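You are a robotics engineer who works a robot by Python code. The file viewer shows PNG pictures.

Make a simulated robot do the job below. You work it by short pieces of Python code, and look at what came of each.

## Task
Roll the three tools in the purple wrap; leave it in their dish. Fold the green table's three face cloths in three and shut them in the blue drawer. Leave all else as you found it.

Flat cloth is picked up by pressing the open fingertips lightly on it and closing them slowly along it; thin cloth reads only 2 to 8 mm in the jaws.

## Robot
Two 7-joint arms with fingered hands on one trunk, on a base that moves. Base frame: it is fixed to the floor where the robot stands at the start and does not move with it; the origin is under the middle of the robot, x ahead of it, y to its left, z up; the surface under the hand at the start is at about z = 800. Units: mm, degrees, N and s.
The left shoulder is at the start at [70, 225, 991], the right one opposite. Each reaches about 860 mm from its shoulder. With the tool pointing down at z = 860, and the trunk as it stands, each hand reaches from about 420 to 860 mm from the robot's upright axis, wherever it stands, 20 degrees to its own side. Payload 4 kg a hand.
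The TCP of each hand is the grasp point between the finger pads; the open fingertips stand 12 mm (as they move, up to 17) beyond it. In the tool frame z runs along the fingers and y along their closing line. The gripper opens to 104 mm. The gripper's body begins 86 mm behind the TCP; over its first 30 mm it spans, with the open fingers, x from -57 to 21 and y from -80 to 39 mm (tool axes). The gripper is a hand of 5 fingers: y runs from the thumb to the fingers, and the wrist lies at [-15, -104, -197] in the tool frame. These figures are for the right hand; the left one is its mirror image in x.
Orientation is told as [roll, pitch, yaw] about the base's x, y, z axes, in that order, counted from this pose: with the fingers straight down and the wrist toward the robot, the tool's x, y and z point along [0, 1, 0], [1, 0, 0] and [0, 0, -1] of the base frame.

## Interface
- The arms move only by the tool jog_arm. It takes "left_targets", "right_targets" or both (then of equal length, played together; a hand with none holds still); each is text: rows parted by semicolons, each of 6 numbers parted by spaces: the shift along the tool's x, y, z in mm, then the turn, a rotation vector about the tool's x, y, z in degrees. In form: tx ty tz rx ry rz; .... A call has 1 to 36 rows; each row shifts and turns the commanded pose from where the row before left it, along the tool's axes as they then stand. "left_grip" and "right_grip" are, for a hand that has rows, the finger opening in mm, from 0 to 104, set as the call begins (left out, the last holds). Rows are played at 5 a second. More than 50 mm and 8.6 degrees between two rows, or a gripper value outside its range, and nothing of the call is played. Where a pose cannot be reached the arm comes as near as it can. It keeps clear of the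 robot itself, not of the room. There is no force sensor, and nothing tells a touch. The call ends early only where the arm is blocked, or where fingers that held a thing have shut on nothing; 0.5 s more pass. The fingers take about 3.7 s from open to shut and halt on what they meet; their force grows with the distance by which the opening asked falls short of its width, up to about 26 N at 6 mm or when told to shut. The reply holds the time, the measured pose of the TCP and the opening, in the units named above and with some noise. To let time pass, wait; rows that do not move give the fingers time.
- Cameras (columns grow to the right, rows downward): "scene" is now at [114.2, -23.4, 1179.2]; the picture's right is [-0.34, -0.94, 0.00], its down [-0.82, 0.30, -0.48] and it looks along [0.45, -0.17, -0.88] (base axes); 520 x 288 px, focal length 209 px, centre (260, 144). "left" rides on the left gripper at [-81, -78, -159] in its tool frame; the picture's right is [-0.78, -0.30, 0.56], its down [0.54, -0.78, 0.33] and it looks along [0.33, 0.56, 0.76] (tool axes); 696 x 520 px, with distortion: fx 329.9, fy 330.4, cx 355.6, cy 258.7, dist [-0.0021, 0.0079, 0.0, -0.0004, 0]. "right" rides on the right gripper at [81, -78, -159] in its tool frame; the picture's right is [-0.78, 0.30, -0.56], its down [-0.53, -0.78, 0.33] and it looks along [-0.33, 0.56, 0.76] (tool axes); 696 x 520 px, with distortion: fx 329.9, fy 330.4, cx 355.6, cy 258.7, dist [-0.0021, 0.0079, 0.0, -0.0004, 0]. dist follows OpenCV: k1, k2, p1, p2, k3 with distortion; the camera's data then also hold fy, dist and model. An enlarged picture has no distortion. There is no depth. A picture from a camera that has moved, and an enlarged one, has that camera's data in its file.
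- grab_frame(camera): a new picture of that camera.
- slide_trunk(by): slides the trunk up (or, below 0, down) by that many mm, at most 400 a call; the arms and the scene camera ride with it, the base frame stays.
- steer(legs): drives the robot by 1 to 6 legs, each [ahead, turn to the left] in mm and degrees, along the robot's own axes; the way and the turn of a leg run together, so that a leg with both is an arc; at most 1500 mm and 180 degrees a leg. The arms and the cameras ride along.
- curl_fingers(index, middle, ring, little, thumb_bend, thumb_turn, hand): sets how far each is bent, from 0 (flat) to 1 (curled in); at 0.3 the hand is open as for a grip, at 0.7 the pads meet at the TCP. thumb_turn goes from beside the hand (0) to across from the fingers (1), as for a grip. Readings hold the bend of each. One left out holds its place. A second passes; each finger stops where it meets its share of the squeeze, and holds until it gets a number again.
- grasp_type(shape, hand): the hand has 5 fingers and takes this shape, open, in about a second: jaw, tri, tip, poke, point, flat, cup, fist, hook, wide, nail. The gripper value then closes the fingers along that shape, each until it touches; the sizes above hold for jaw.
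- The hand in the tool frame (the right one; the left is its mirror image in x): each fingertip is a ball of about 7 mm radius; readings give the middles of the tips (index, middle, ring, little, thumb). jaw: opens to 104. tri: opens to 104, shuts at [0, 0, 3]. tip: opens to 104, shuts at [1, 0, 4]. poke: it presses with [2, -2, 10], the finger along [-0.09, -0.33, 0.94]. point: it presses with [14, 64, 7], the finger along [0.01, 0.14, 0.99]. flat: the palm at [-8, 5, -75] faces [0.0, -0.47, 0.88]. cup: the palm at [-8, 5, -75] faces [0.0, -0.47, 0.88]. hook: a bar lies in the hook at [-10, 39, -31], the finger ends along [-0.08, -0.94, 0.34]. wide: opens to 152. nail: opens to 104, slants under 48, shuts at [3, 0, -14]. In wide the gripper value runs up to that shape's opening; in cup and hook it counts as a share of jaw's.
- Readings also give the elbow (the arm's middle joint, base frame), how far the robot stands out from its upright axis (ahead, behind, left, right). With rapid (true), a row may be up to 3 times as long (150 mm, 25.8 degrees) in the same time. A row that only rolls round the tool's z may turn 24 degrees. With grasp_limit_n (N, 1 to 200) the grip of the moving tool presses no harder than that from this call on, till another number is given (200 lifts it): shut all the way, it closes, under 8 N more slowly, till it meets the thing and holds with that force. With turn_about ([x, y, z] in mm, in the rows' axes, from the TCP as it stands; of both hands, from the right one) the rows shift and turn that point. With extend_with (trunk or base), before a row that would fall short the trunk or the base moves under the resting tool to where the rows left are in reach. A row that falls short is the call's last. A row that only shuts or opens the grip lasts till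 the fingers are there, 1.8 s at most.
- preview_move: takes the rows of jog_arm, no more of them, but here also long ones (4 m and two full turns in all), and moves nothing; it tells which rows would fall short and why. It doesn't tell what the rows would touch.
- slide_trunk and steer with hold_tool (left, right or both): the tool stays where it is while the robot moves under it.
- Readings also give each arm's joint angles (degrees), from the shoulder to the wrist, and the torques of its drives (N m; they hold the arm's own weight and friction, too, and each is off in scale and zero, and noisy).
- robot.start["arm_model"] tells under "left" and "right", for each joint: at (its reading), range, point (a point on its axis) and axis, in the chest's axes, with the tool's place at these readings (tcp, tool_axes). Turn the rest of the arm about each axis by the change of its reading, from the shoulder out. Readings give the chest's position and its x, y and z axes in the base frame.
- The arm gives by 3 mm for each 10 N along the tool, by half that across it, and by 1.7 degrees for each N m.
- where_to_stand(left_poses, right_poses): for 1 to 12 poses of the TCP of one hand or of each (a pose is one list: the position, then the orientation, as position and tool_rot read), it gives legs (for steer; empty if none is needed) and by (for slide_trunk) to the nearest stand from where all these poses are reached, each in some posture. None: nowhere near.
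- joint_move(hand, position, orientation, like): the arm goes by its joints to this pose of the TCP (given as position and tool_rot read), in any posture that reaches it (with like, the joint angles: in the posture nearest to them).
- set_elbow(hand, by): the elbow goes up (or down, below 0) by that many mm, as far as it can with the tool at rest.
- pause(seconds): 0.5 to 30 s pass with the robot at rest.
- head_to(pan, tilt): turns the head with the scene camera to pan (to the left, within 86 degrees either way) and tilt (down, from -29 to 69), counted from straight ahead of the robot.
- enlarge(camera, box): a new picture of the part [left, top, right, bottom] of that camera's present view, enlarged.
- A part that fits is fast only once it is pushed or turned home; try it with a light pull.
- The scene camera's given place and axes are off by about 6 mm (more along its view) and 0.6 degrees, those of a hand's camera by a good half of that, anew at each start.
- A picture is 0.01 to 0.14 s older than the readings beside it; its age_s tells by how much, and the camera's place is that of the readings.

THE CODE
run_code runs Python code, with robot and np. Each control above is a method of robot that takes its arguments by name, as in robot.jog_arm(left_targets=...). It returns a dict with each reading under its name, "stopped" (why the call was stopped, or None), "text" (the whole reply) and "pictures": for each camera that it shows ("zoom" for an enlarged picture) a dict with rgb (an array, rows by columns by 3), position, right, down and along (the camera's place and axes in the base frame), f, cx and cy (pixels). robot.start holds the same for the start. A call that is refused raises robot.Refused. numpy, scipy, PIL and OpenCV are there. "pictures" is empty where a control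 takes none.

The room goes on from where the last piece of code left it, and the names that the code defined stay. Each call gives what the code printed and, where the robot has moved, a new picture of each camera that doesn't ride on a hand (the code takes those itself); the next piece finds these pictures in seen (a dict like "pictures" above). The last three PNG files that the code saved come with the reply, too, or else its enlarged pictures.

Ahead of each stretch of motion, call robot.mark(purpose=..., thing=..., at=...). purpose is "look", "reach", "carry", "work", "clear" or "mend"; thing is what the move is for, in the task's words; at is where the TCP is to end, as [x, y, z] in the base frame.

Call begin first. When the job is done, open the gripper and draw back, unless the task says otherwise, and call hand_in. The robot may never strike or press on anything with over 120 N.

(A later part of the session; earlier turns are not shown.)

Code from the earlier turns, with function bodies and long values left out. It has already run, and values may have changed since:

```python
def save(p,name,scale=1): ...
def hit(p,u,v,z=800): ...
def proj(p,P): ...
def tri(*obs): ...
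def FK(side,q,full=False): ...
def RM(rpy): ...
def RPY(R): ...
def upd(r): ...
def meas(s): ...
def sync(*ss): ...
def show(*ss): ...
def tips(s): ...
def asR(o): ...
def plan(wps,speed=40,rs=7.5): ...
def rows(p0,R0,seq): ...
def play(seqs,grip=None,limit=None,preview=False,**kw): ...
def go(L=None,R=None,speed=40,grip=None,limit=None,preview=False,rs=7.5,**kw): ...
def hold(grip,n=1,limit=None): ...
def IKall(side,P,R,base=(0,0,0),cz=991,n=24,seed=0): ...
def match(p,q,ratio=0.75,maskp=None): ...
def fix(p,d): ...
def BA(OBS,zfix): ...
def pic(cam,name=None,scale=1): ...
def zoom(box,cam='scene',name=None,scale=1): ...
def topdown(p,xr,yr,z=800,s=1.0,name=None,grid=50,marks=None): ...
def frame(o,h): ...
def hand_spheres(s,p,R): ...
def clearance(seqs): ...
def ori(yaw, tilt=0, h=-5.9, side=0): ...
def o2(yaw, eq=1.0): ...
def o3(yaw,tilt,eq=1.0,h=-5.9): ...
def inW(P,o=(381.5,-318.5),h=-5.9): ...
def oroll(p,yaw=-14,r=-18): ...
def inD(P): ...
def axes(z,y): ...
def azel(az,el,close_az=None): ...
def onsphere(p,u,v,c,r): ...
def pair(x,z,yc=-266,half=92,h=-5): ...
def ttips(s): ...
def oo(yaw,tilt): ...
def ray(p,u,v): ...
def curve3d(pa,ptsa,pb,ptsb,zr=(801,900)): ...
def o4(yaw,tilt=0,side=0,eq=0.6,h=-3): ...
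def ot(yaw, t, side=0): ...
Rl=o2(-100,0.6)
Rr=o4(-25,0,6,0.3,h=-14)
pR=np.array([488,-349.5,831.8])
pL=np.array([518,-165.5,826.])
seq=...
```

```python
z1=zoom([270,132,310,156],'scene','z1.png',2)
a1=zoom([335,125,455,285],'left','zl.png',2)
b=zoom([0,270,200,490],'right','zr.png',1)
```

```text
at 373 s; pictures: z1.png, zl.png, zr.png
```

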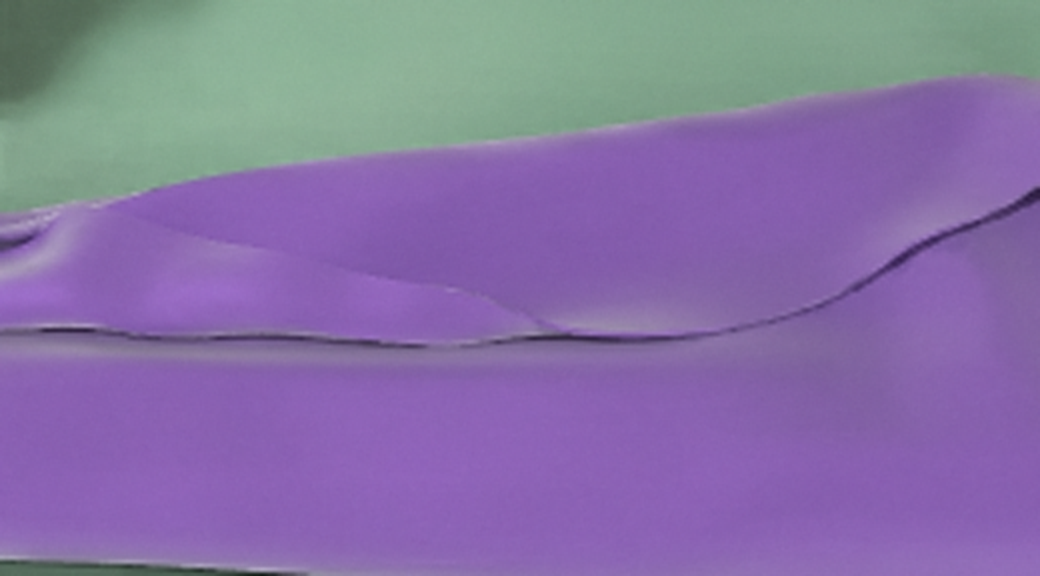

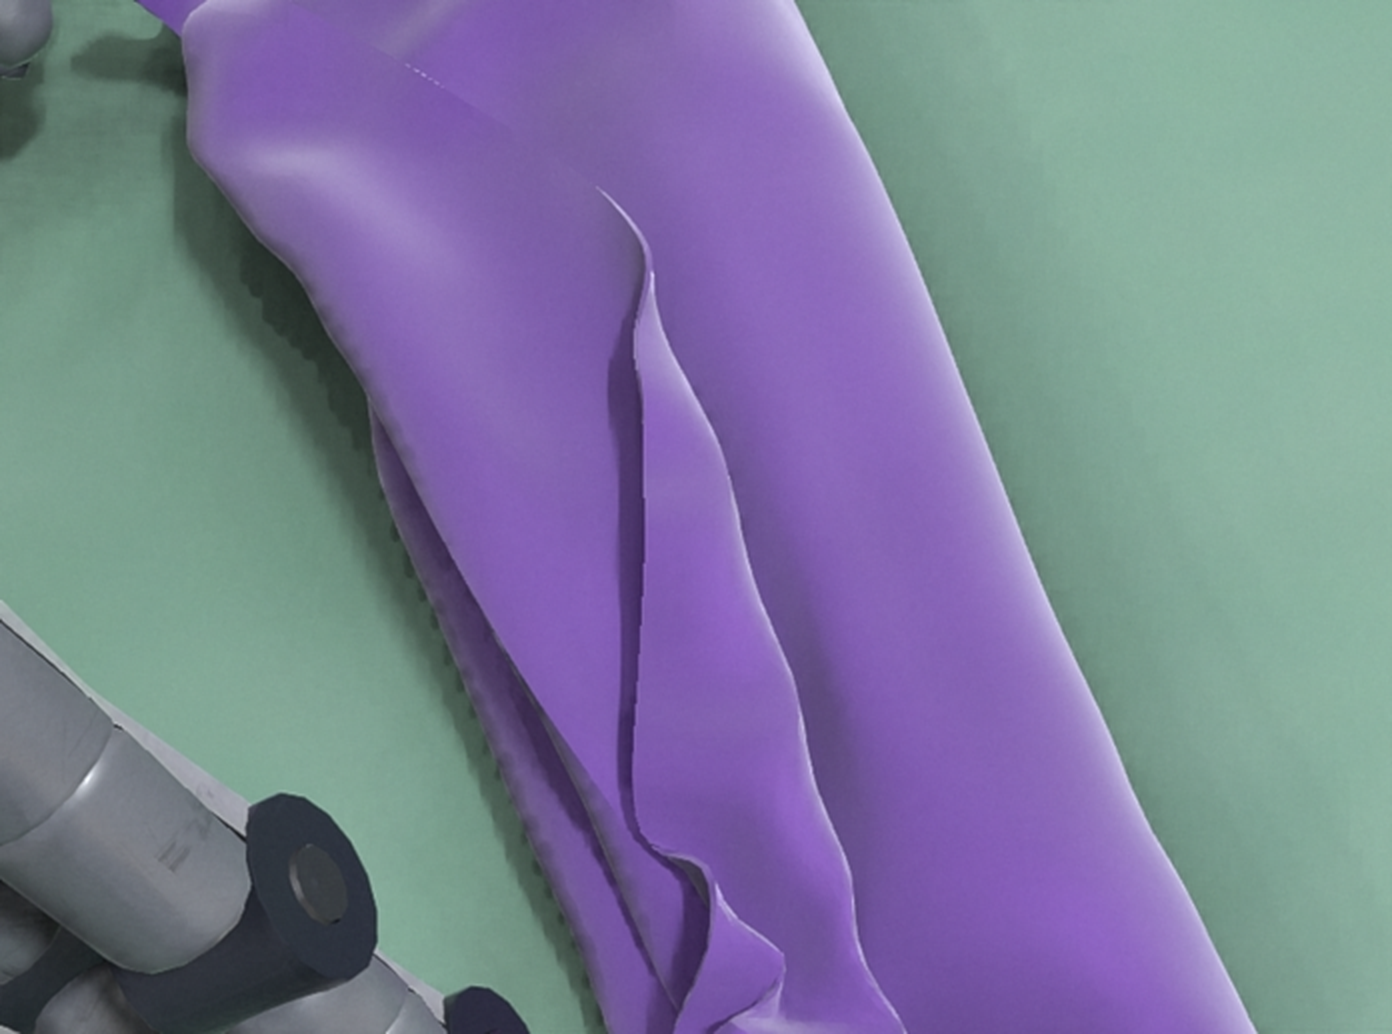

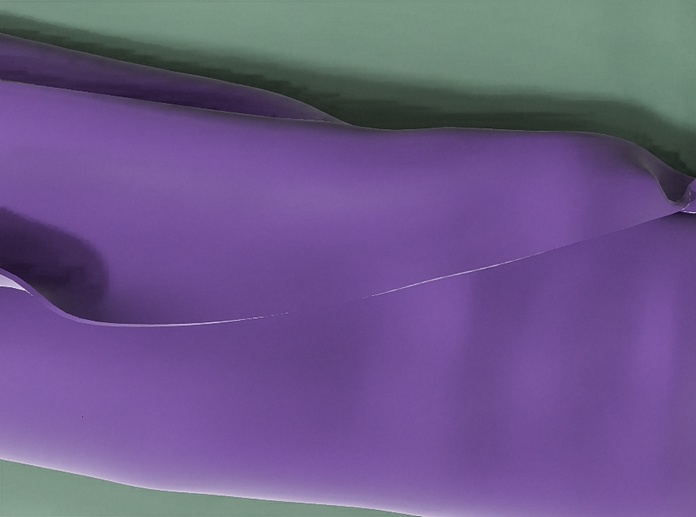

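```python
print('free edge of the top layer')
_=curve3d(z1,np.array([(105,205),(180,232),(260,248),(350,271),(455,290),(500,306),(545,325)])/2,a1,np.array([(640,830),(633,770),(638,690),(645,560),(643,430),(635,340),(647,270),(640,235),(598,187)])/2)
print('fold B')
_=curve3d(z1,np.array([(20,327),(150,336),(280,334),(420,344),(510,338)])/2,a1,np.array([(900,1030),(860,950),(848,870),(810,770),(793,680),(750,570),(720,440),(670,335),(653,275)])/2)
print('edge right')
_=curve3d(z1,np.array([(560,333),(620,337),(690,333),(770,318),(850,287),(920,245),(1000,208)])/2,b,np.array([(0,270),(40,295),(80,320),(150,326),(260,318),(375,295),(510,261),(690,210)]))
print('far fold A')
_=curve3d(z1,np.array([(200,180),(400,152),(600,128),(800,97),(980,75)])/2,b,np.array([(0,80),(170,103),(340,123),(470,128),(620,138),(690,180)]))
```

```text
free edge of the top layer
(np.float64(52.5), np.float64(102.5)) [ 504.7 -184.3  824. ] 0.4
(np.float64(90.0), np.float64(116.0)) [ 499.9 -193.4  821.5] 0.4
(np.float64(130.0), np.float64(124.0)) [ 492.9 -202.1  824. ] 0.3
(np.float64(175.0), np.float64(135.5)) [ 486.4 -212.4  824. ] 0.3
(np.float64(227.5), np.float64(145.0)) [ 479.3 -224.4  825. ] 0.7
(np.float64(250.0), np.float64(153.0)) [ 477.2 -230.2  822.5] 0.5
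(np.float64(272.5), np.float64(162.5)) [ 475.3 -236.1  819. ] 0.4
fold B
(np.float64(10.0), np.float64(163.5)) [ 492.1 -169.4  818. ] 0.7
(np.float64(75.0), np.float64(168.0)) [ 486.3 -185.4  818.5] 0.6
(np.float64(140.0), np.float64(167.0)) [ 481.5 -201.6  820. ] 0.6
(np.float64(210.0), np.float64(172.0)) [ 475.2 -218.7  820.5] 0.8
(np.float64(255.0), np.float64(169.0)) [ 472.6 -230.1  821.5] 1.1
edge right
(np.float64(280.0), np.float64(166.5)) [ 467.6 -234.4  827.5] 0.9
(np.float64(310.0), np.float64(168.5)) [ 466.2 -242.3  826. ] 1.8
(np.float64(345.0), np.float64(166.5)) [ 465.7 -251.9  824.5] 1.2
(np.float64(385.0), np.float64(159.0)) [ 466.6 -263.5  823. ] 1.3
(np.float64(425.0), np.float64(143.5)) [ 468.6 -275.4  823.5] 1.2
(np.float64(460.0), np.float64(122.5)) [ 471.6 -286.   825.5] 1.4
(np.float64(500.0), np.float64(104.0)) [ 474.2 -298.1  826.5] 1.9
far fold A
(np.float64(100.0), np.float64(90.0)) [ 518.6 -202.8  807.5] 82.5
(np.float64(200.0), np.float64(76.0)) [ 503.3 -224.8  825. ] 1.7
(np.float64(300.0), np.float64(64.0)) [ 500.9 -252.1  825. ] 0.6
(np.float64(400.0), np.float64(48.5)) [ 499.7 -280.1  825. ] 0.9
(np.float64(490.0), np.float64(37.5)) [ 499.1 -306.2  823. ] 2.1
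at 373 s; pictures: none, as the robot has not moved
```

```python
robot.mark(purpose='work',thing='purple wrap last strip',at=[477,-240,832])
Rs=o4(-104,8,0,3.6,h=-14)
seq=plan({'left':[([540,-135,860],o2(-95,0.6)),([520,-70,890],o2(-75,0.6)),([515,-60,892],o2(-72,0.6)),([515,-60,892],o2(-72,0.6))],
          'right':[([505,-350,858],o4(-40,8,4,0.6,h=-14)),([480,-255,862],o4(-100,8,0,3.0,h=-14)),([477,-240,844],Rs),([477,-240,831.5],Rs)]},speed=[20,25,14,6],rs=8)
print(clearance(seq))
r=play(seq,grip={'left':60,'right':60})
show('left','right'); print(tips('right'))
pl=pic('left','l.png',1); pr=pic('right','r.png',1)
z=zoom([240,115,360,185],'scene','z.png',2)
```

```text
[82, 70, 61, 52, 46, 42, 41, 43, 35, 23, 11, 0, -4, -7]
left pos [514.9 -60.  891.9] rot [0.1, -0.5, -71.9] err [-0.1  0.  -0.1] w 60.7 elbow [419.0, 324.0, 1203.0] q [107.6, 47.2, -122.3, 110.6, 86.9, -31.1, 12.2]
right pos [ 477.  -239.4  831.4] rot [-8.2, -3.6, -103.7] err [ 0.   0.6 -0.1] w 60.3 elbow [296.0, -320.0, 1129.0] q [89.2, -2.4, -112.9, 63.5, -95.0, 107.9, -33.7]
t 376.2 stopped None
[[ 473.  -276.8  829.1]
 [ 457.1 -272.7  831.6]
 [ 440.8 -269.7  838.1]
 [ 428.4 -266.1  851.7]
 [ 485.4 -202.4  826.8]]
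at 376 s; pictures: scene, l.png, r.png, z.png
```

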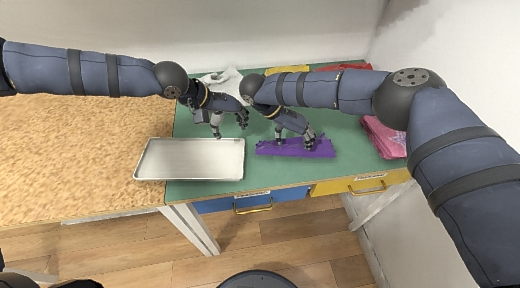

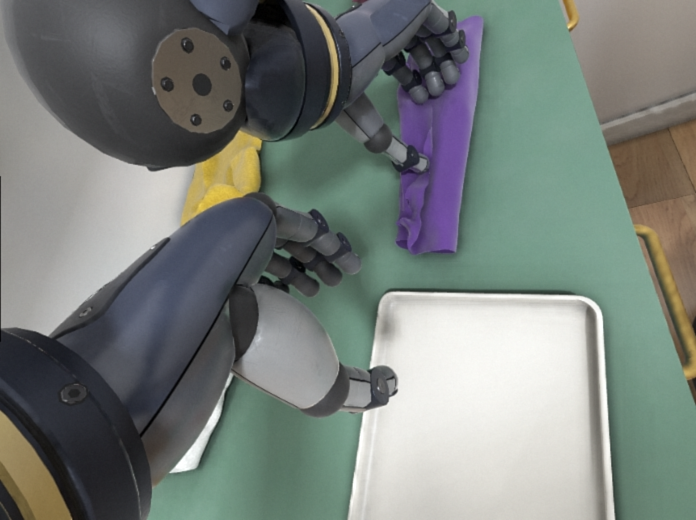

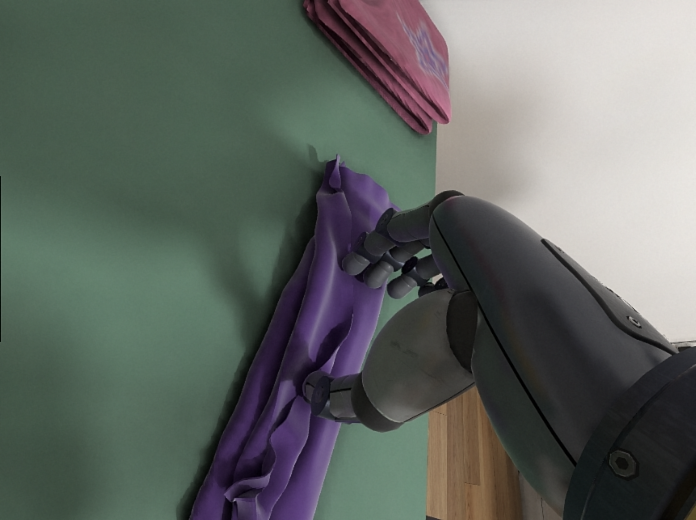

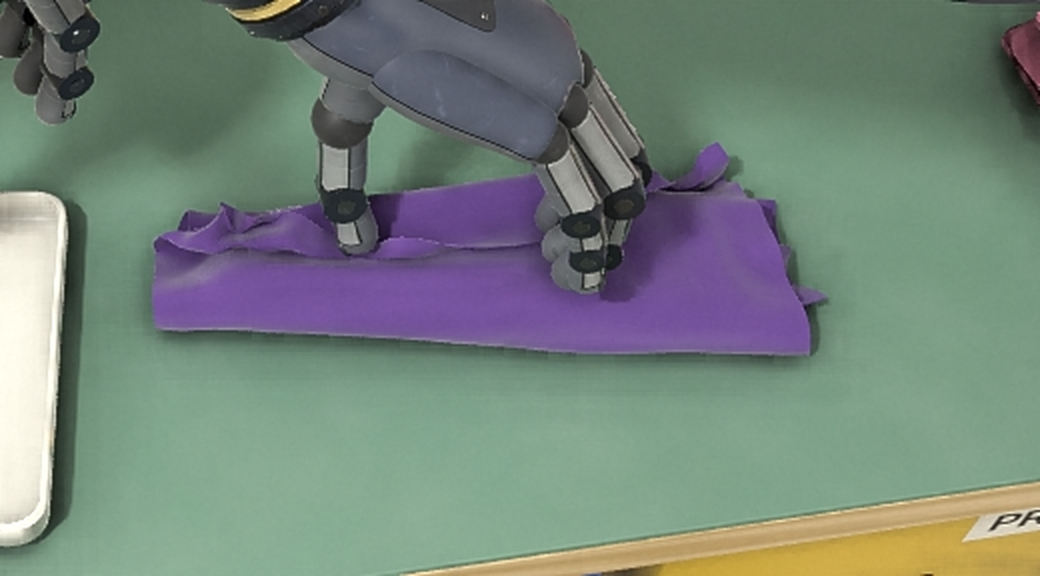

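```python
d=np.array([0.97,-0.243,0]); I0=np.array([473,-276.8,0.]); ti=ttips('right'); print(ti)
def stroke(I0,prof,yaw=-104,side=0,k=0):
    W=[]
    for s_,z_,tl,eq in prof:
        R_=o4(yaw,tl,side,eq,h=-14); W.append((I0+d*s_+[0,0,z_]-R_@ti[k],R_))
    return W
W=stroke(I0,[(0,827.8,8,3.6),(9,827.8,12,3.6),(16,826,20,4),(23,820.5,31,4.3),(30,813.5,38,4.3),(36,809.5,38,4.3),(66,809.5,38,4.3)])
for p_,R_ in W: print(np.round(p_+ti@R_.T)[[0,1,2,4]].tolist())
Lp=[([505,-30,895],o2(-68,0.6)),([495,0,900],o2(-64,0.6))]+[([490,10,900],o2(-60,0.6))]*5
seq=plan({'right':W,'left':Lp},speed=[20,16,8,6,6,6,8],rs=6)
print(clearance(seq)); play(seq,preview=True)
```

```text
[[  5.6  37.1   3.9]
 [-11.   37.    3.7]
 [-28.3  38.4  -0.3]
 [-43.   38.7 -11.9]
 [ -0.3 -38.2   2.3]]
[[473.0, -277.0, 828.0], [457.0, -273.0, 830.0], [441.0, -270.0, 837.0], [485.0, -202.0, 826.0]]
[[482.0, -279.0, 828.0], [466.0, -275.0, 831.0], [450.0, -272.0, 839.0], [494.0, -204.0, 826.0]]
[[489.0, -281.0, 826.0], [473.0, -277.0, 832.0], [459.0, -274.0, 842.0], [500.0, -206.0, 825.0]]
[[495.0, -282.0, 820.0], [482.0, -279.0, 829.0], [469.0, -277.0, 842.0], [507.0, -208.0, 820.0]]
[[502.0, -284.0, 814.0], [490.0, -281.0, 824.0], [479.0, -279.0, 838.0], [513.0, -209.0, 814.0]]
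[[508.0, -286.0, 810.0], [495.0, -282.0, 820.0], [484.0, -281.0, 834.0], [519.0, -211.0, 810.0]]
[[537.0, -293.0, 810.0], [524.0, -290.0, 820.0], [513.0, -288.0, 834.0], [548.0, -218.0, 810.0]]
[5, 19, 36, 53, 71, 83, 95, 104, 112, 116, 120, 126, 133, 141]
14 rows: right hand would fall short: row 7, 8, 9, 10, 11, 12, 13, 14 (row 7: joint 6 at its end (1 is at the shoulder); short by 4.0 mm and 4.0 degrees; no clear posture reaches the last pose from here; it does with the base 200.0 mm ahead and 0.0 to the left and the trunk moved by -150.0; with extend_with the robot looks for a place from which the rows are in reach)
left fingertips at the last pose, as now bent (base frame): [[503.0, -25.0, 896.0], [518.0, -16.0, 896.0], [532.0, -8.0, 900.0], [546.0, -3.0, 912.0], [472.0, 44.0, 897.0]]
right fingertips at the last pose, as now bent (base frame): [[537.0, -293.0, 809.0], [524.0, -289.0, 820.0], [513.0, -287.0, 833.0], [509.0, -286.0, 852.0], [548.0, -218.0, 809.0]]
at 376 s; pictures: scene
```

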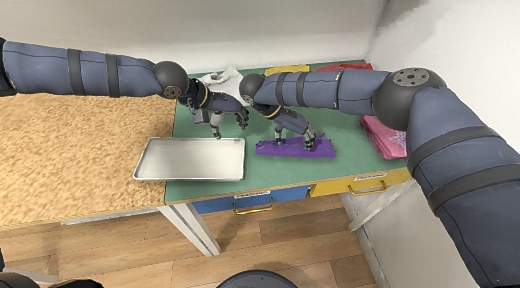

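```python
r=upd(robot.curl_fingers(middle=0.05,ring=0.05,little=0.05,hand='right'))
ti=ttips('right'); print(ti)
W=stroke(I0,[(0,827.8,8,3.6),(9,827.8,8,3.6),(15,825,8,3.2),(19,818,8,2.6),(23,811,8,1.8),(29,809.5,8,1.8),(64,809.5,8,1.8)])
for p_,R_ in W: print(np.round(p_+ti@R_.T)[[0,1,2,4]].tolist())
seq=plan({'right':W,'left':Lp},speed=[20,14,6,6,6,6,8],rs=6)
print(clearance(seq)); play(seq,preview=True)
```

```text
[[  5.6  37.1   3.9]
 [-11.3  67.3   1.1]
 [-29.4  66.7  -5. ]
 [-44.4  52.9 -16.9]
 [ -0.3 -38.1   2.3]]
[[473.0, -277.0, 828.0], [450.0, -302.0, 835.0], [434.0, -297.0, 843.0], [485.0, -202.0, 826.0]]
[[482.0, -279.0, 828.0], [459.0, -304.0, 835.0], [443.0, -299.0, 843.0], [494.0, -205.0, 826.0]]
[[488.0, -280.0, 825.0], [465.0, -306.0, 832.0], [448.0, -301.0, 840.0], [500.0, -206.0, 823.0]]
[[491.0, -281.0, 818.0], [468.0, -307.0, 824.0], [452.0, -302.0, 833.0], [504.0, -207.0, 817.0]]
[[495.0, -282.0, 811.0], [472.0, -308.0, 817.0], [456.0, -303.0, 826.0], [508.0, -208.0, 811.0]]
[[501.0, -284.0, 810.0], [478.0, -309.0, 816.0], [462.0, -304.0, 824.0], [514.0, -209.0, 810.0]]
[[535.0, -292.0, 810.0], [512.0, -318.0, 816.0], [496.0, -313.0, 824.0], [548.0, -218.0, 810.0]]
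[6, 19, 33, 44, 53, 58, 60, 62, 64, 67, 70, 74, 78, 84]
14 rows: every row is in reach
left fingertips at the last pose, as now bent (base frame): [[503.0, -25.0, 897.0], [518.0, -16.0, 897.0], [532.0, -8.0, 901.0], [546.0, -3.0, 913.0], [472.0, 44.0, 897.0]]
right fingertips at the last pose, as now bent (base frame): [[535.0, -292.0, 810.0], [512.0, -318.0, 817.0], [495.0, -313.0, 825.0], [485.0, -295.0, 838.0], [548.0, -218.0, 809.0]]
at 377 s; pictures: scene
```

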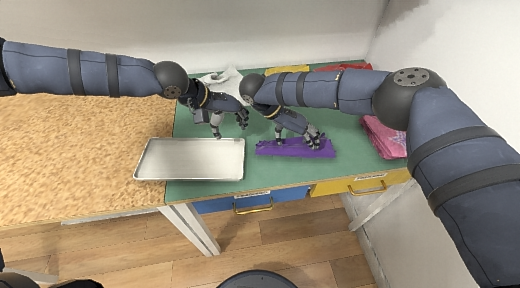

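```python
r=upd(robot.pause(seconds=1.0))
ti=ttips('right'); print(ti)
W=stroke(I0,[(0,827.8,8,3.6),(9,827.8,8,3.6),(15,825,10,3.2),(19,818,12,2.8),(23,811,14,2.2),(29,809.5,14,2.2),(64,809.5,14,2.2)])
for p_,R_ in W: print(np.round(p_+ti@R_.T)[[0,1,2,4]].tolist())
seq=plan({'right':W,'left':Lp},speed=[20,14,6,6,6,6,8],rs=6)
print(clearance(seq)); play(seq,preview=True)
```

```text
[[  5.6  37.1   3.9]
 [-11.4  86.2  -5.6]
 [-31.   85.6 -14.4]
 [-44.4  52.9 -16.9]
 [ -0.3 -38.1   2.3]]
[[473.0, -277.0, 828.0], [447.0, -320.0, 843.0], [429.0, -315.0, 854.0], [485.0, -202.0, 826.0]]
[[482.0, -279.0, 828.0], [455.0, -322.0, 843.0], [438.0, -317.0, 854.0], [494.0, -205.0, 826.0]]
[[488.0, -280.0, 825.0], [462.0, -324.0, 840.0], [445.0, -319.0, 852.0], [500.0, -206.0, 823.0]]
[[491.0, -281.0, 818.0], [466.0, -325.0, 833.0], [449.0, -320.0, 846.0], [504.0, -207.0, 817.0]]
[[495.0, -282.0, 811.0], [470.0, -326.0, 826.0], [454.0, -321.0, 839.0], [508.0, -208.0, 811.0]]
[[501.0, -284.0, 810.0], [476.0, -328.0, 825.0], [460.0, -323.0, 838.0], [513.0, -209.0, 810.0]]
[[535.0, -292.0, 810.0], [510.0, -336.0, 825.0], [494.0, -331.0, 838.0], [547.0, -218.0, 810.0]]
[6, 19, 33, 44, 55, 61, 64, 68, 72, 75, 79, 84, 89, 95]
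14 rows: every row is in reach
left fingertips at the last pose, as now bent (base frame): [[503.0, -25.0, 897.0], [518.0, -16.0, 897.0], [532.0, -8.0, 901.0], [546.0, -3.0, 913.0], [472.0, 44.0, 897.0]]
right fingertips at the last pose, as now bent (base frame): [[535.0, -292.0, 809.0], [510.0, -336.0, 825.0], [494.0, -330.0, 838.0], [489.0, -296.0, 843.0], [547.0, -218.0, 809.0]]
at 378 s; pictures: scene
```

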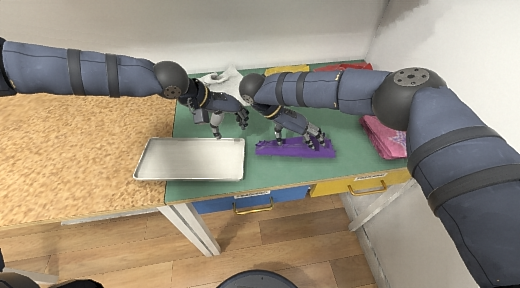

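```python
robot.mark(purpose='work',thing='purple wrap last strip',at=[540,-255,813])
W=stroke(I0,[(0,827.6,8,3.6),(9,827.6,8,3.6),(15,825,10,3.4),(20,818,13,3.4),(25,814,14,3.6),(37,809.3,14,2.4),(64,809.3,14,2.2)])
seq=plan({'right':W,'left':Lp},speed=[20,14,6,6,6,6,8],rs=6)
print(clearance(seq))
r=play(seq)
show('left','right'); print(tips('right'))
pl=pic('left','l.png',1); pr=pic('right','r.png',1)
z=zoom([240,115,360,185],'scene','z.png',2)
```

```text
[6, 19, 33, 44, 54, 60, 63, 66, 70, 75, 79, 84, 89, 95]
left pos [490.1  10.8 900.4] rot [-0.2, -0.7, -60.1] err [0.1 0.8 0.4] w 60.7 elbow [374.0, 398.0, 1186.0] q [109.2, 62.5, -121.5, 124.3, 70.8, -38.5, 29.9]
right pos [ 536.6 -253.6  813.6] rot [-14.2, -2.1, -103.2] err [-2.8  1.5  0.5] w 60.5 elbow [299.0, -215.0, 1075.0] q [78.4, -20.2, -106.9, 14.5, -108.8, 106.4, -66.5]
t 381.6 stopped None
[[ 532.1 -289.9  810.2]
 [ 506.7 -349.1  832.7]
 [ 490.1 -336.3  841.5]
 [ 485.9 -296.4  843. ]
 [ 542.8 -216.7  809.6]]
at 382 s; pictures: scene, l.png, r.png, z.png
```

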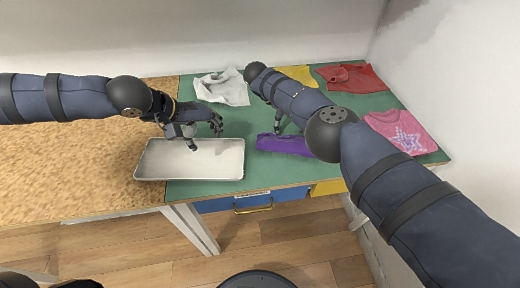

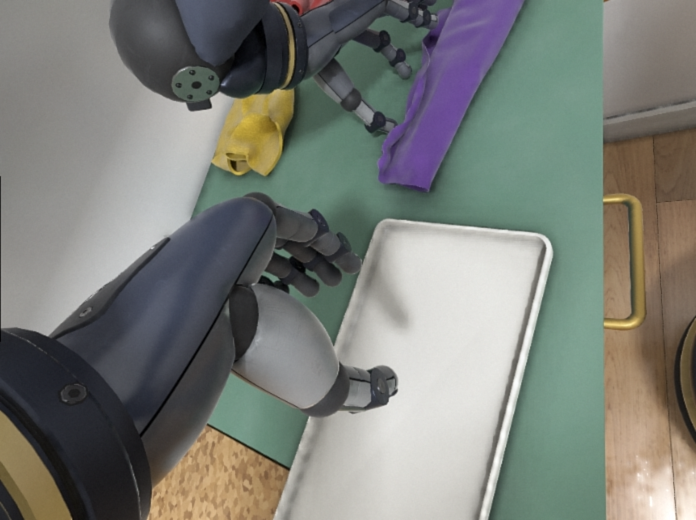

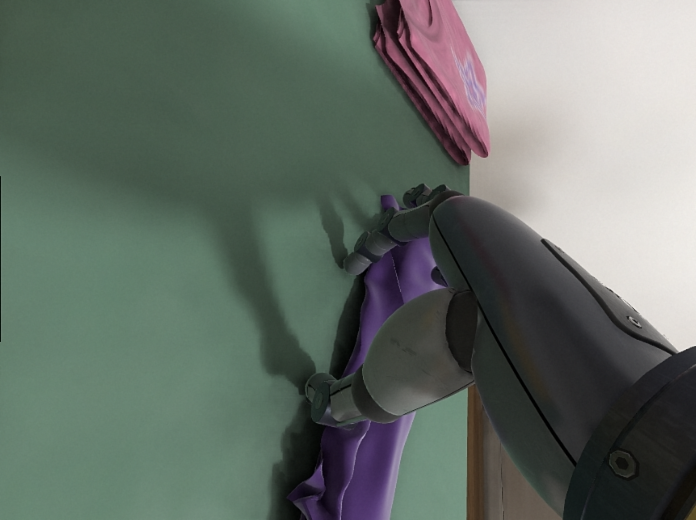

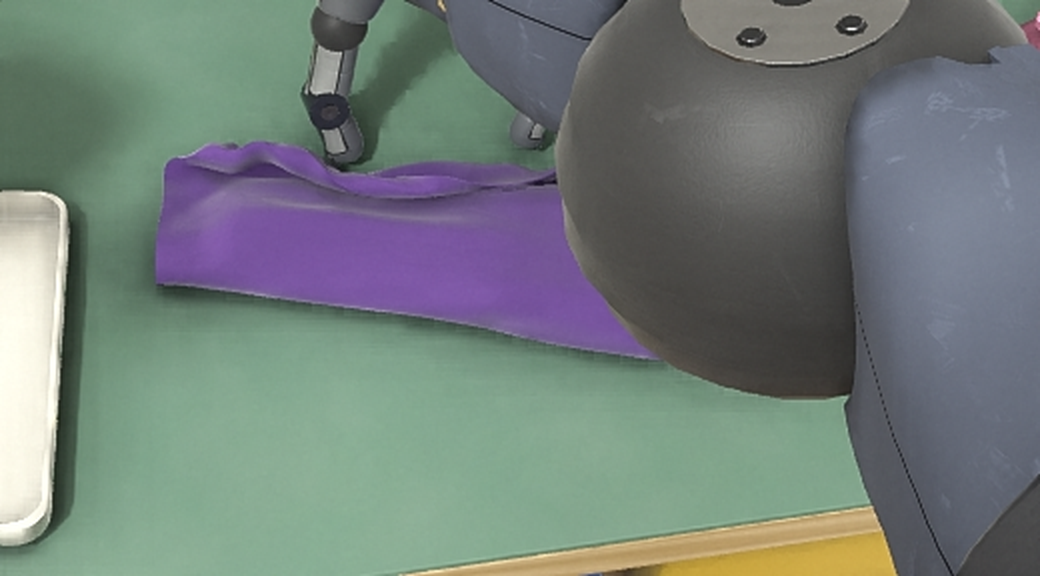

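```python
robot.mark(purpose='clear',thing='purple wrap',at=[520,-400,885])
seq=plan({'right':[([535,-262,845],o4(-100,8,2,1.5,h=-14)),([525,-395,885],o4(-75,4,8,0.6,h=-14))]},speed=[15,35],rs=7)
r=play(seq,grip={'right':40})
show('right')
pl=pic('left','l.png',1); pr=pic('right','r.png',1)
z=zoom([240,115,360,185],'scene','z.png',2)
```

```text
right pos [ 521.8 -394.8  885.6] rot [0.3, 8.5, -74.8] err [-3.2  0.2  0.6] w 38.0 elbow [216.0, -468.0, 1151.0] q [92.7, 27.3, -102.4, 78.7, -112.9, 88.1, -70.8]
t 383.4 stopped None
at 383 s; pictures: scene, l.png, r.png, z.png
```

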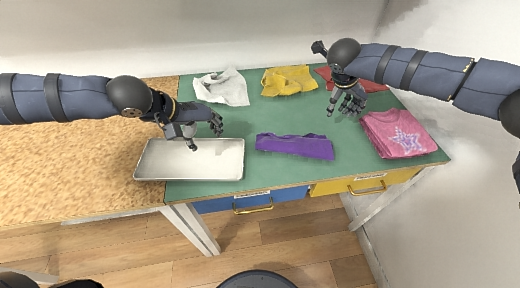

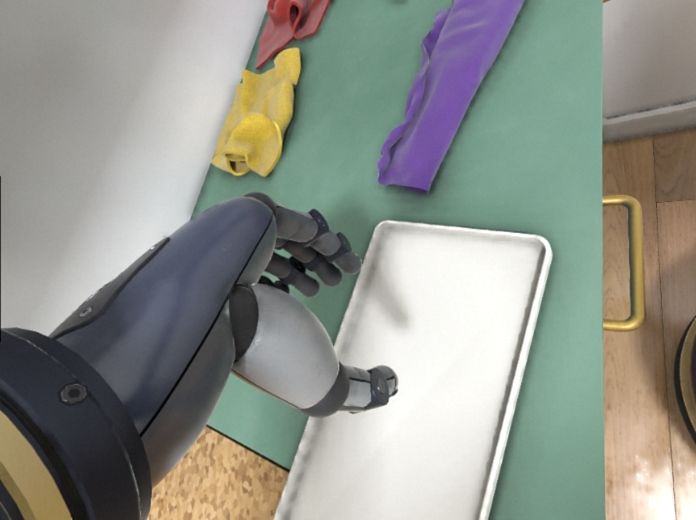

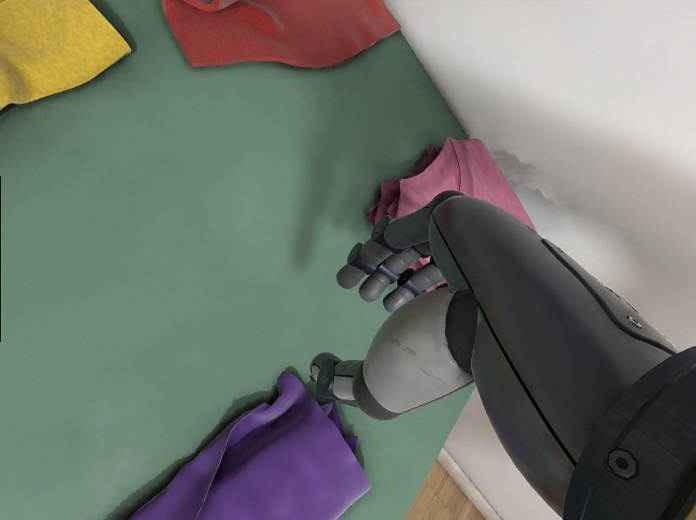

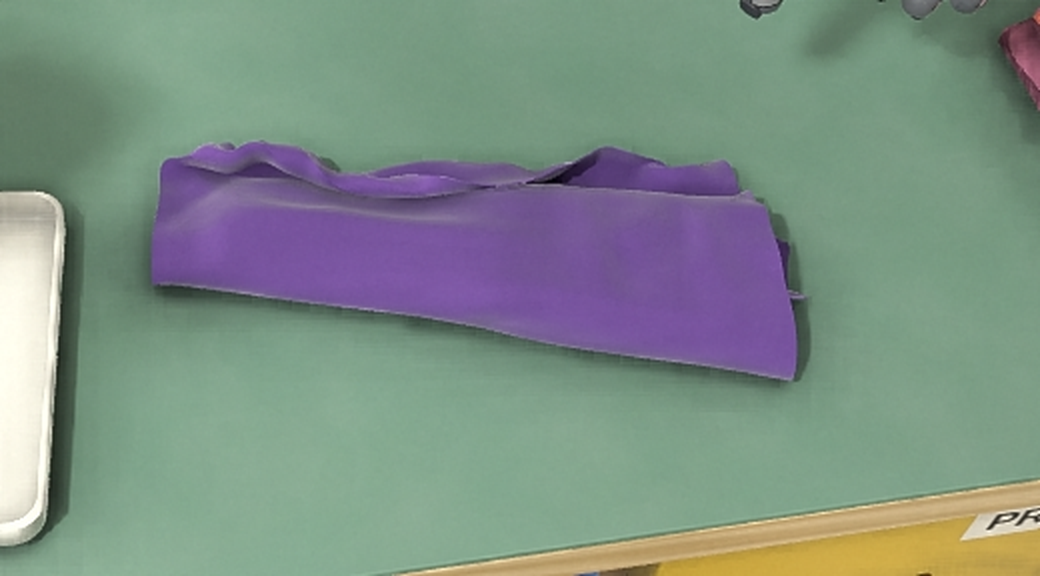

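```python
topdown(z,(360,580),(-400,-100),z=815,s=3.5,name='t3.png',grid=20)
a=zoom([360,0,540,200],'left','zl.png',2)
b=zoom([110,350,390,520],'right','zr.png',2)
```

```text
at 383 s; pictures: t3.png, zl.png, zr.png
```

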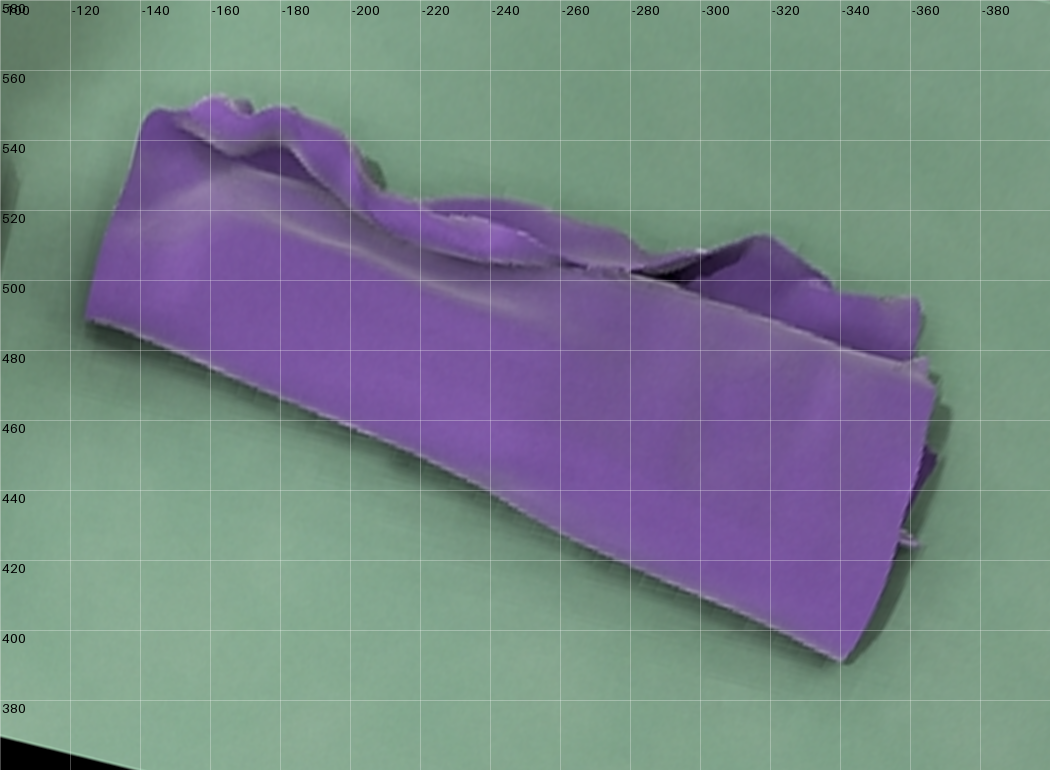

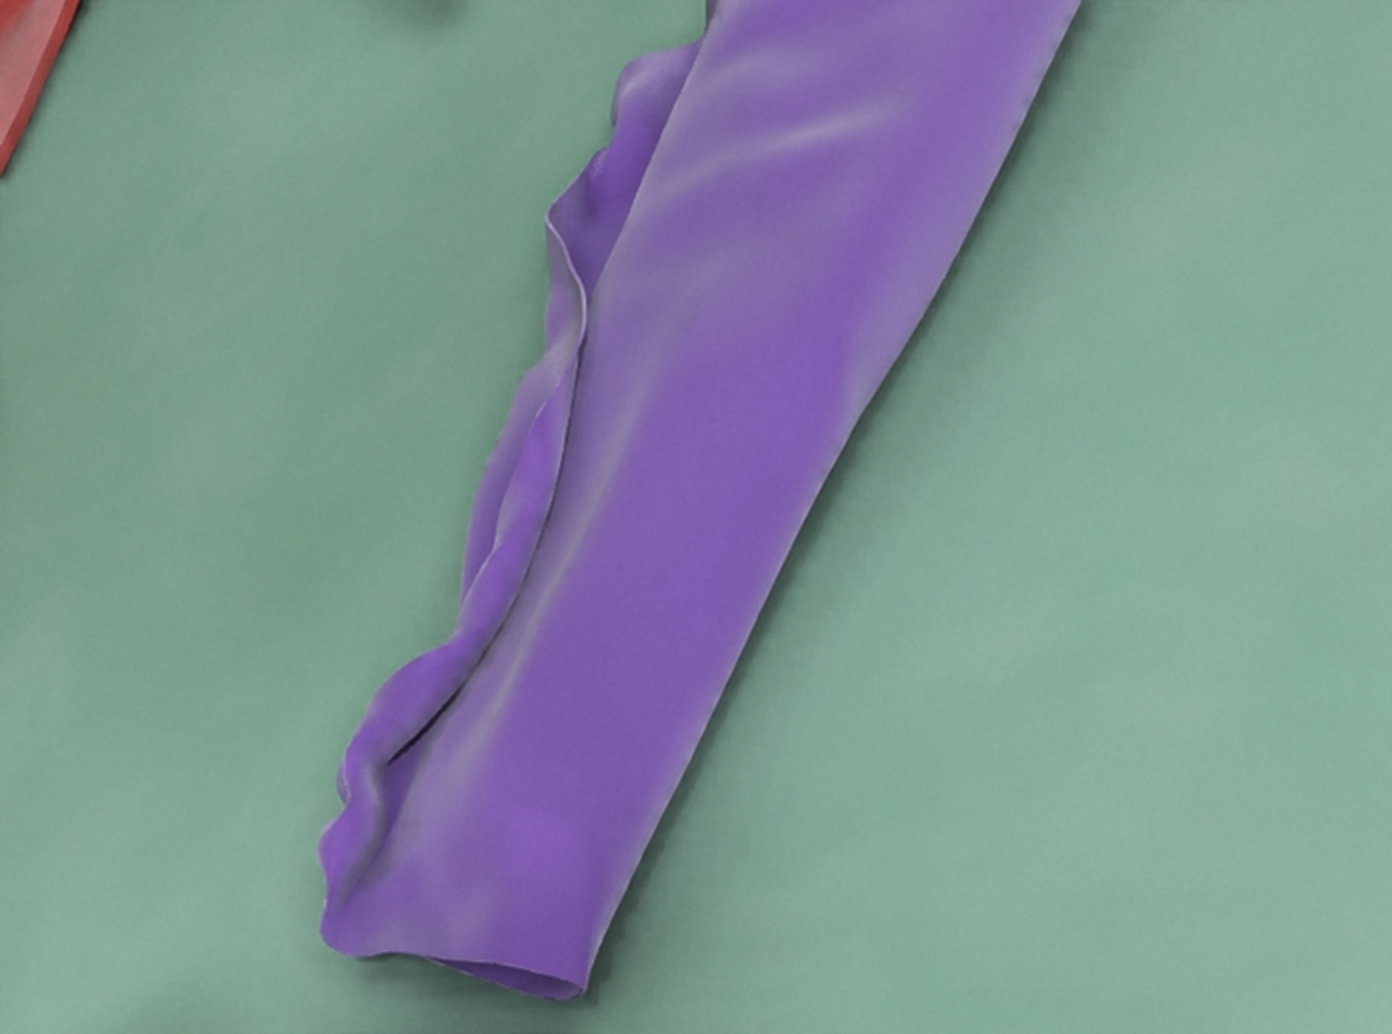

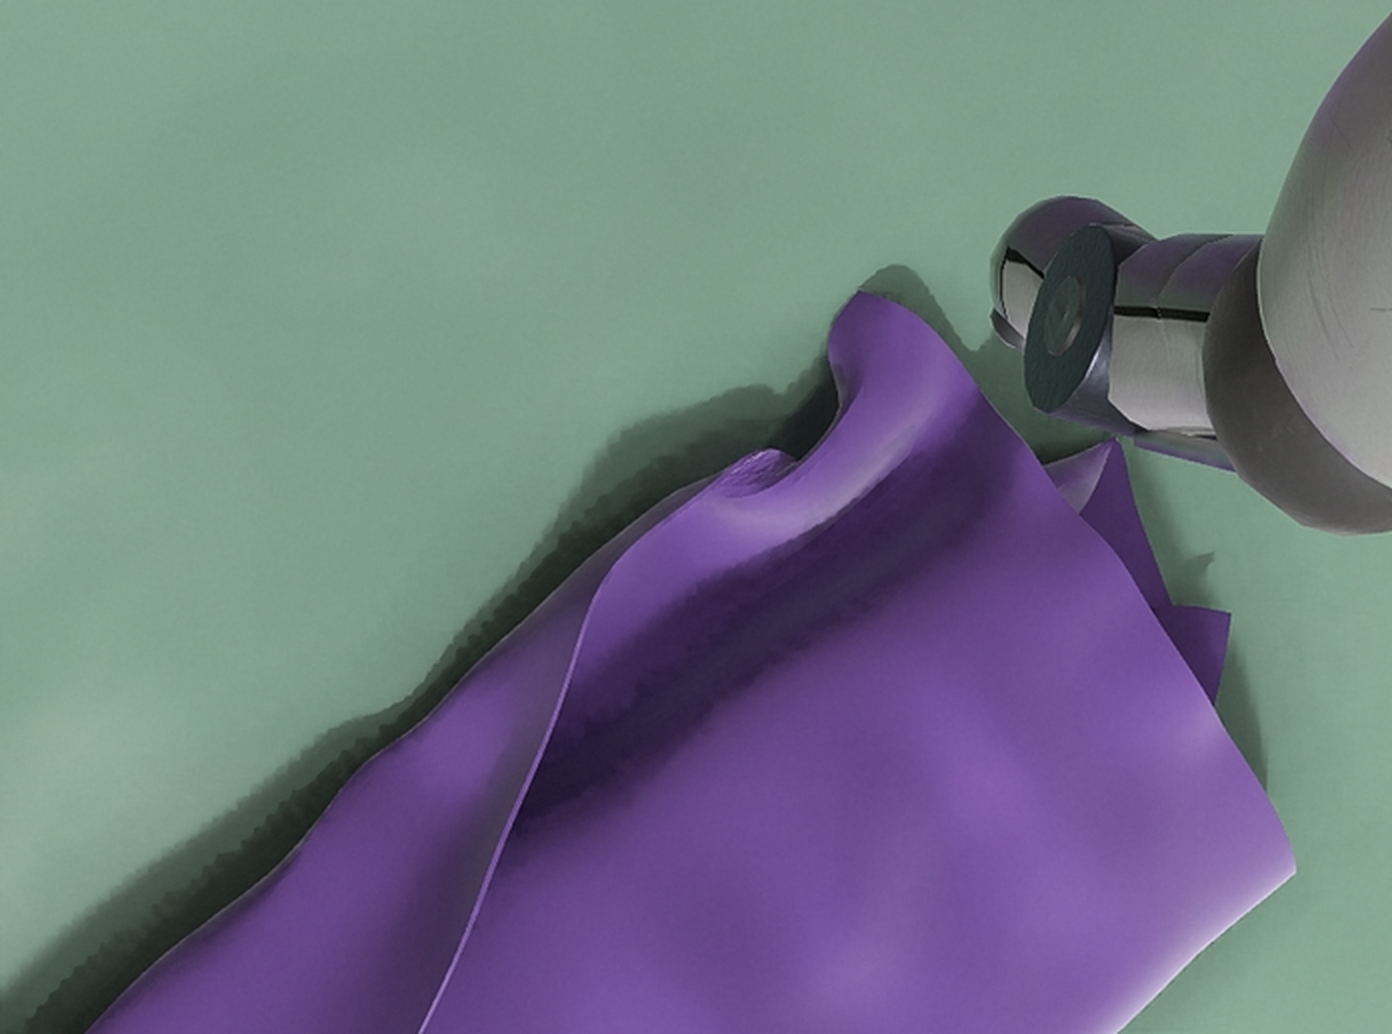

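```python
print('right part')
_=curve3d(b,np.array([(745,462),(690,497),(630,545),(595,600),(570,680),(535,770),(490,880),(440,985)])/2,z,np.array([(665,168),(640,155),(605,147),(580,160),(550,175),(520,183),(480,186),(440,194)])/2)
print('via left')
_=curve3d(a,np.array([(600,152),(548,213),(570,262),(585,315),(575,380),(555,490),(520,590),(465,685),(420,735),(385,765),(378,830),(335,905)])/2,z,np.array([(665,168),(640,155),(605,147),(580,160),(550,175),(520,183),(480,186),(440,194),(390,197),(340,191),(305,178),(280,163),(255,162),(225,170),(190,163)])/2)
z1=zoom([255,122,295,146],'scene','z1.png',2)
z2=zoom([290,122,330,146],'scene','z2.png',2)
a1=zoom([380,100,450,195],'left','zl.png',2)
```

```text
right part
(np.float64(372.5), np.float64(231.0)) [ 503.7 -339.   808.5] 0.1
(np.float64(345.0), np.float64(248.5)) [ 507.6 -331.6  812. ] 0.2
(np.float64(315.0), np.float64(272.5)) [ 510.5 -323.1  814.5] 0.3
(np.float64(297.5), np.float64(300.0)) [ 510.5 -316.4  818. ] 0.1
(np.float64(285.0), np.float64(340.0)) [ 507.  -308.7  819.5] 0.2
(np.float64(267.5), np.float64(385.0)) [ 503.7 -299.9  820.5] 0.2
(np.float64(245.0), np.float64(440.0)) [ 499.8 -289.4  821. ] 0.2
(np.float64(220.0), np.float64(492.5)) [ 497.5 -279.9  823. ] 0.0
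via left
(np.float64(300.0), np.float64(76.0)) [ 491.  -296.   839.5] 0.1
(np.float64(274.0), np.float64(106.5)) [ 512.8 -317.3  818.5] 2.8
(np.float64(285.0), np.float64(131.0)) [ 508.3 -304.1  815. ] 0.1
(np.float64(292.5), np.float64(157.5)) [ 503.4 -285.6  815.5] 0.1
(np.float64(287.5), np.float64(190.0)) [ 466.  -173.4  890. ] 0.1
(np.float64(277.5), np.float64(245.0)) [ 510.6 -248.9  808. ] 0.1
(np.float64(260.0), np.float64(295.0)) [ 506.2 -205.1  827. ] 0.1
(np.float64(232.5), np.float64(342.5)) [ 523.6 -199.3  814. ] 0.1
(np.float64(210.0), np.float64(367.5)) [ 513.6 -161.4  844.5] 0.1
(np.float64(192.5), np.float64(382.5)) [ 534.  -176.6  823.5] 2.1
(np.float64(189.0), np.float64(415.0)) [ 526.5 -152.   834.5] 0.1
(np.float64(167.5), np.float64(452.5)) [ 547.4 -153.4  815. ] 2.7
at 383 s; pictures: z1.png, z2.png, zl.png
```

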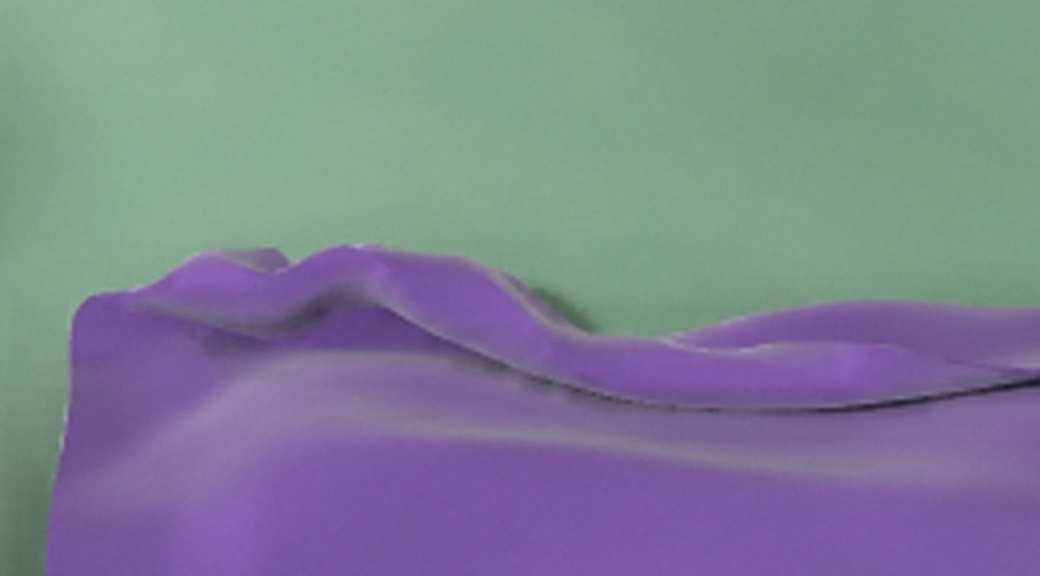

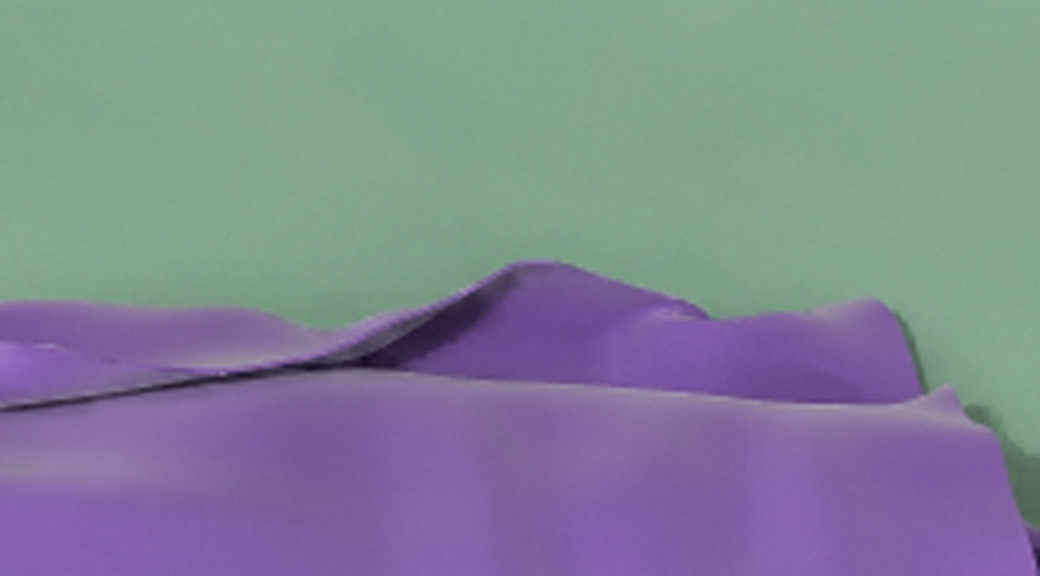

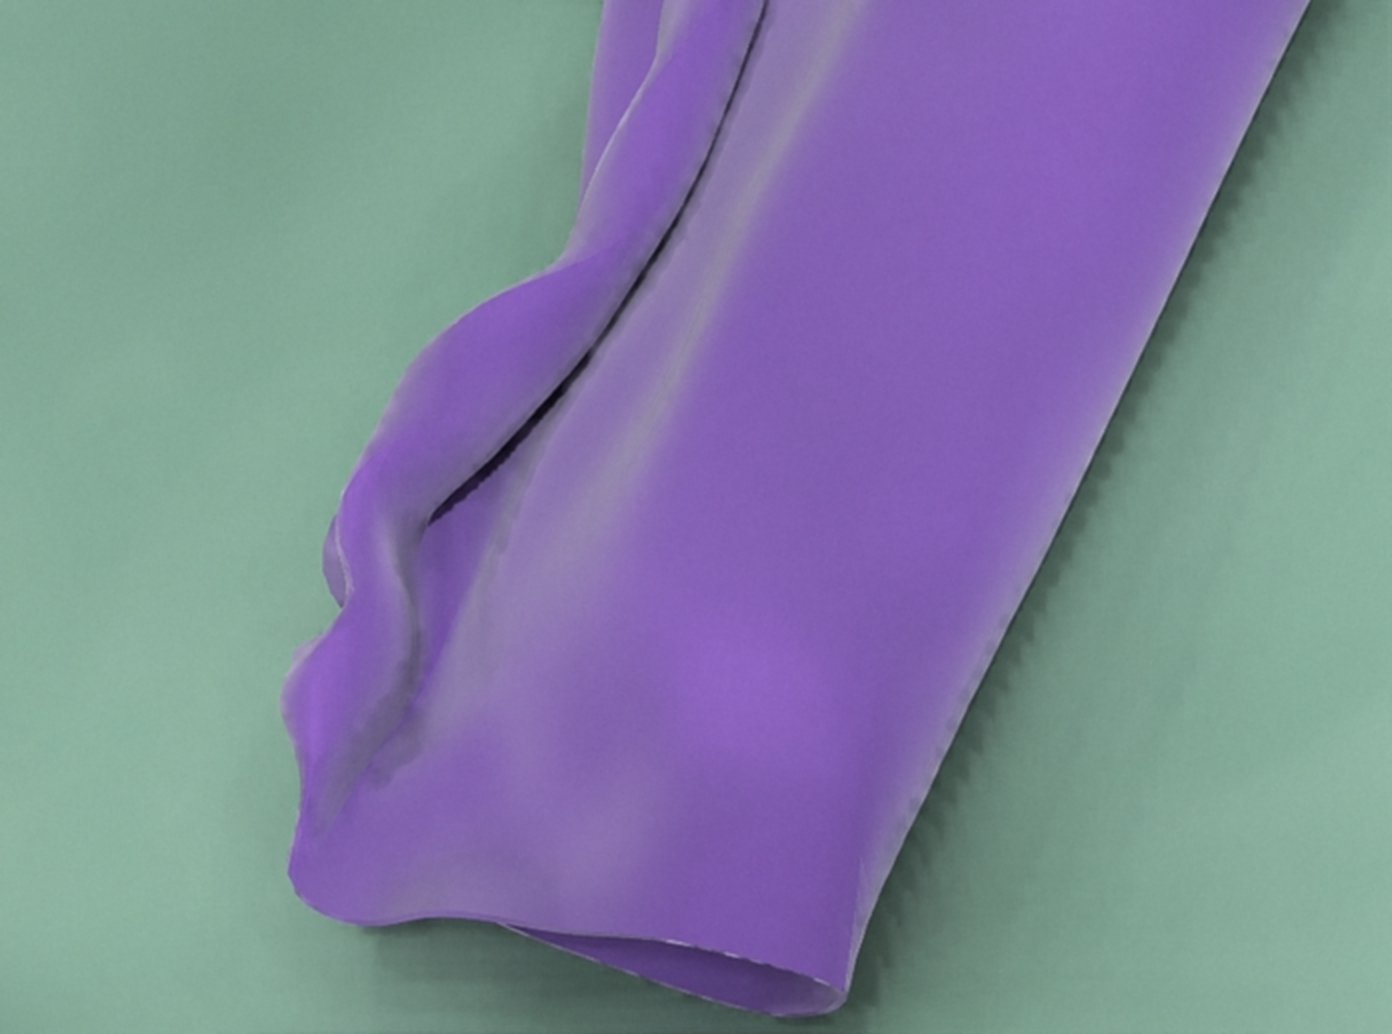

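```python
robot.mark(purpose='reach',thing='purple wrap free edge',at=[509,-317,815])
Rr=ot(-30,-8)
seq=plan({'right':[([510,-319,848],Rr),([509.5,-317,828],Rr),([509.5,-317,815],Rr)]},speed=[25,12,7],rs=7)
r=play(seq,grip={'right':14})
show('right'); print(tips('right'))
b=zoom([230,230,430,400],'right','zr.png',1)
z2=zoom([290,122,330,146],'scene','z2.png',2)
```

```text
right pos [ 506.8 -315.7  815.3] rot [-0.2, 8.2, -30.3] err [-2.7  1.3  0.3] w 13.5 elbow [205.0, -478.0, 1121.0] q [87.3, 29.6, -106.5, 91.5, -123.3, 66.6, -95.7]
t 385.9 stopped None
[[ 521.2 -316.9  809.8]
 [ 512.5 -332.6  809.7]
 [ 505.7 -347.2  812.5]
 [ 501.  -361.5  825. ]
 [ 494.  -307.9  814.2]]
at 386 s; pictures: scene, zr.png, z2.png
```

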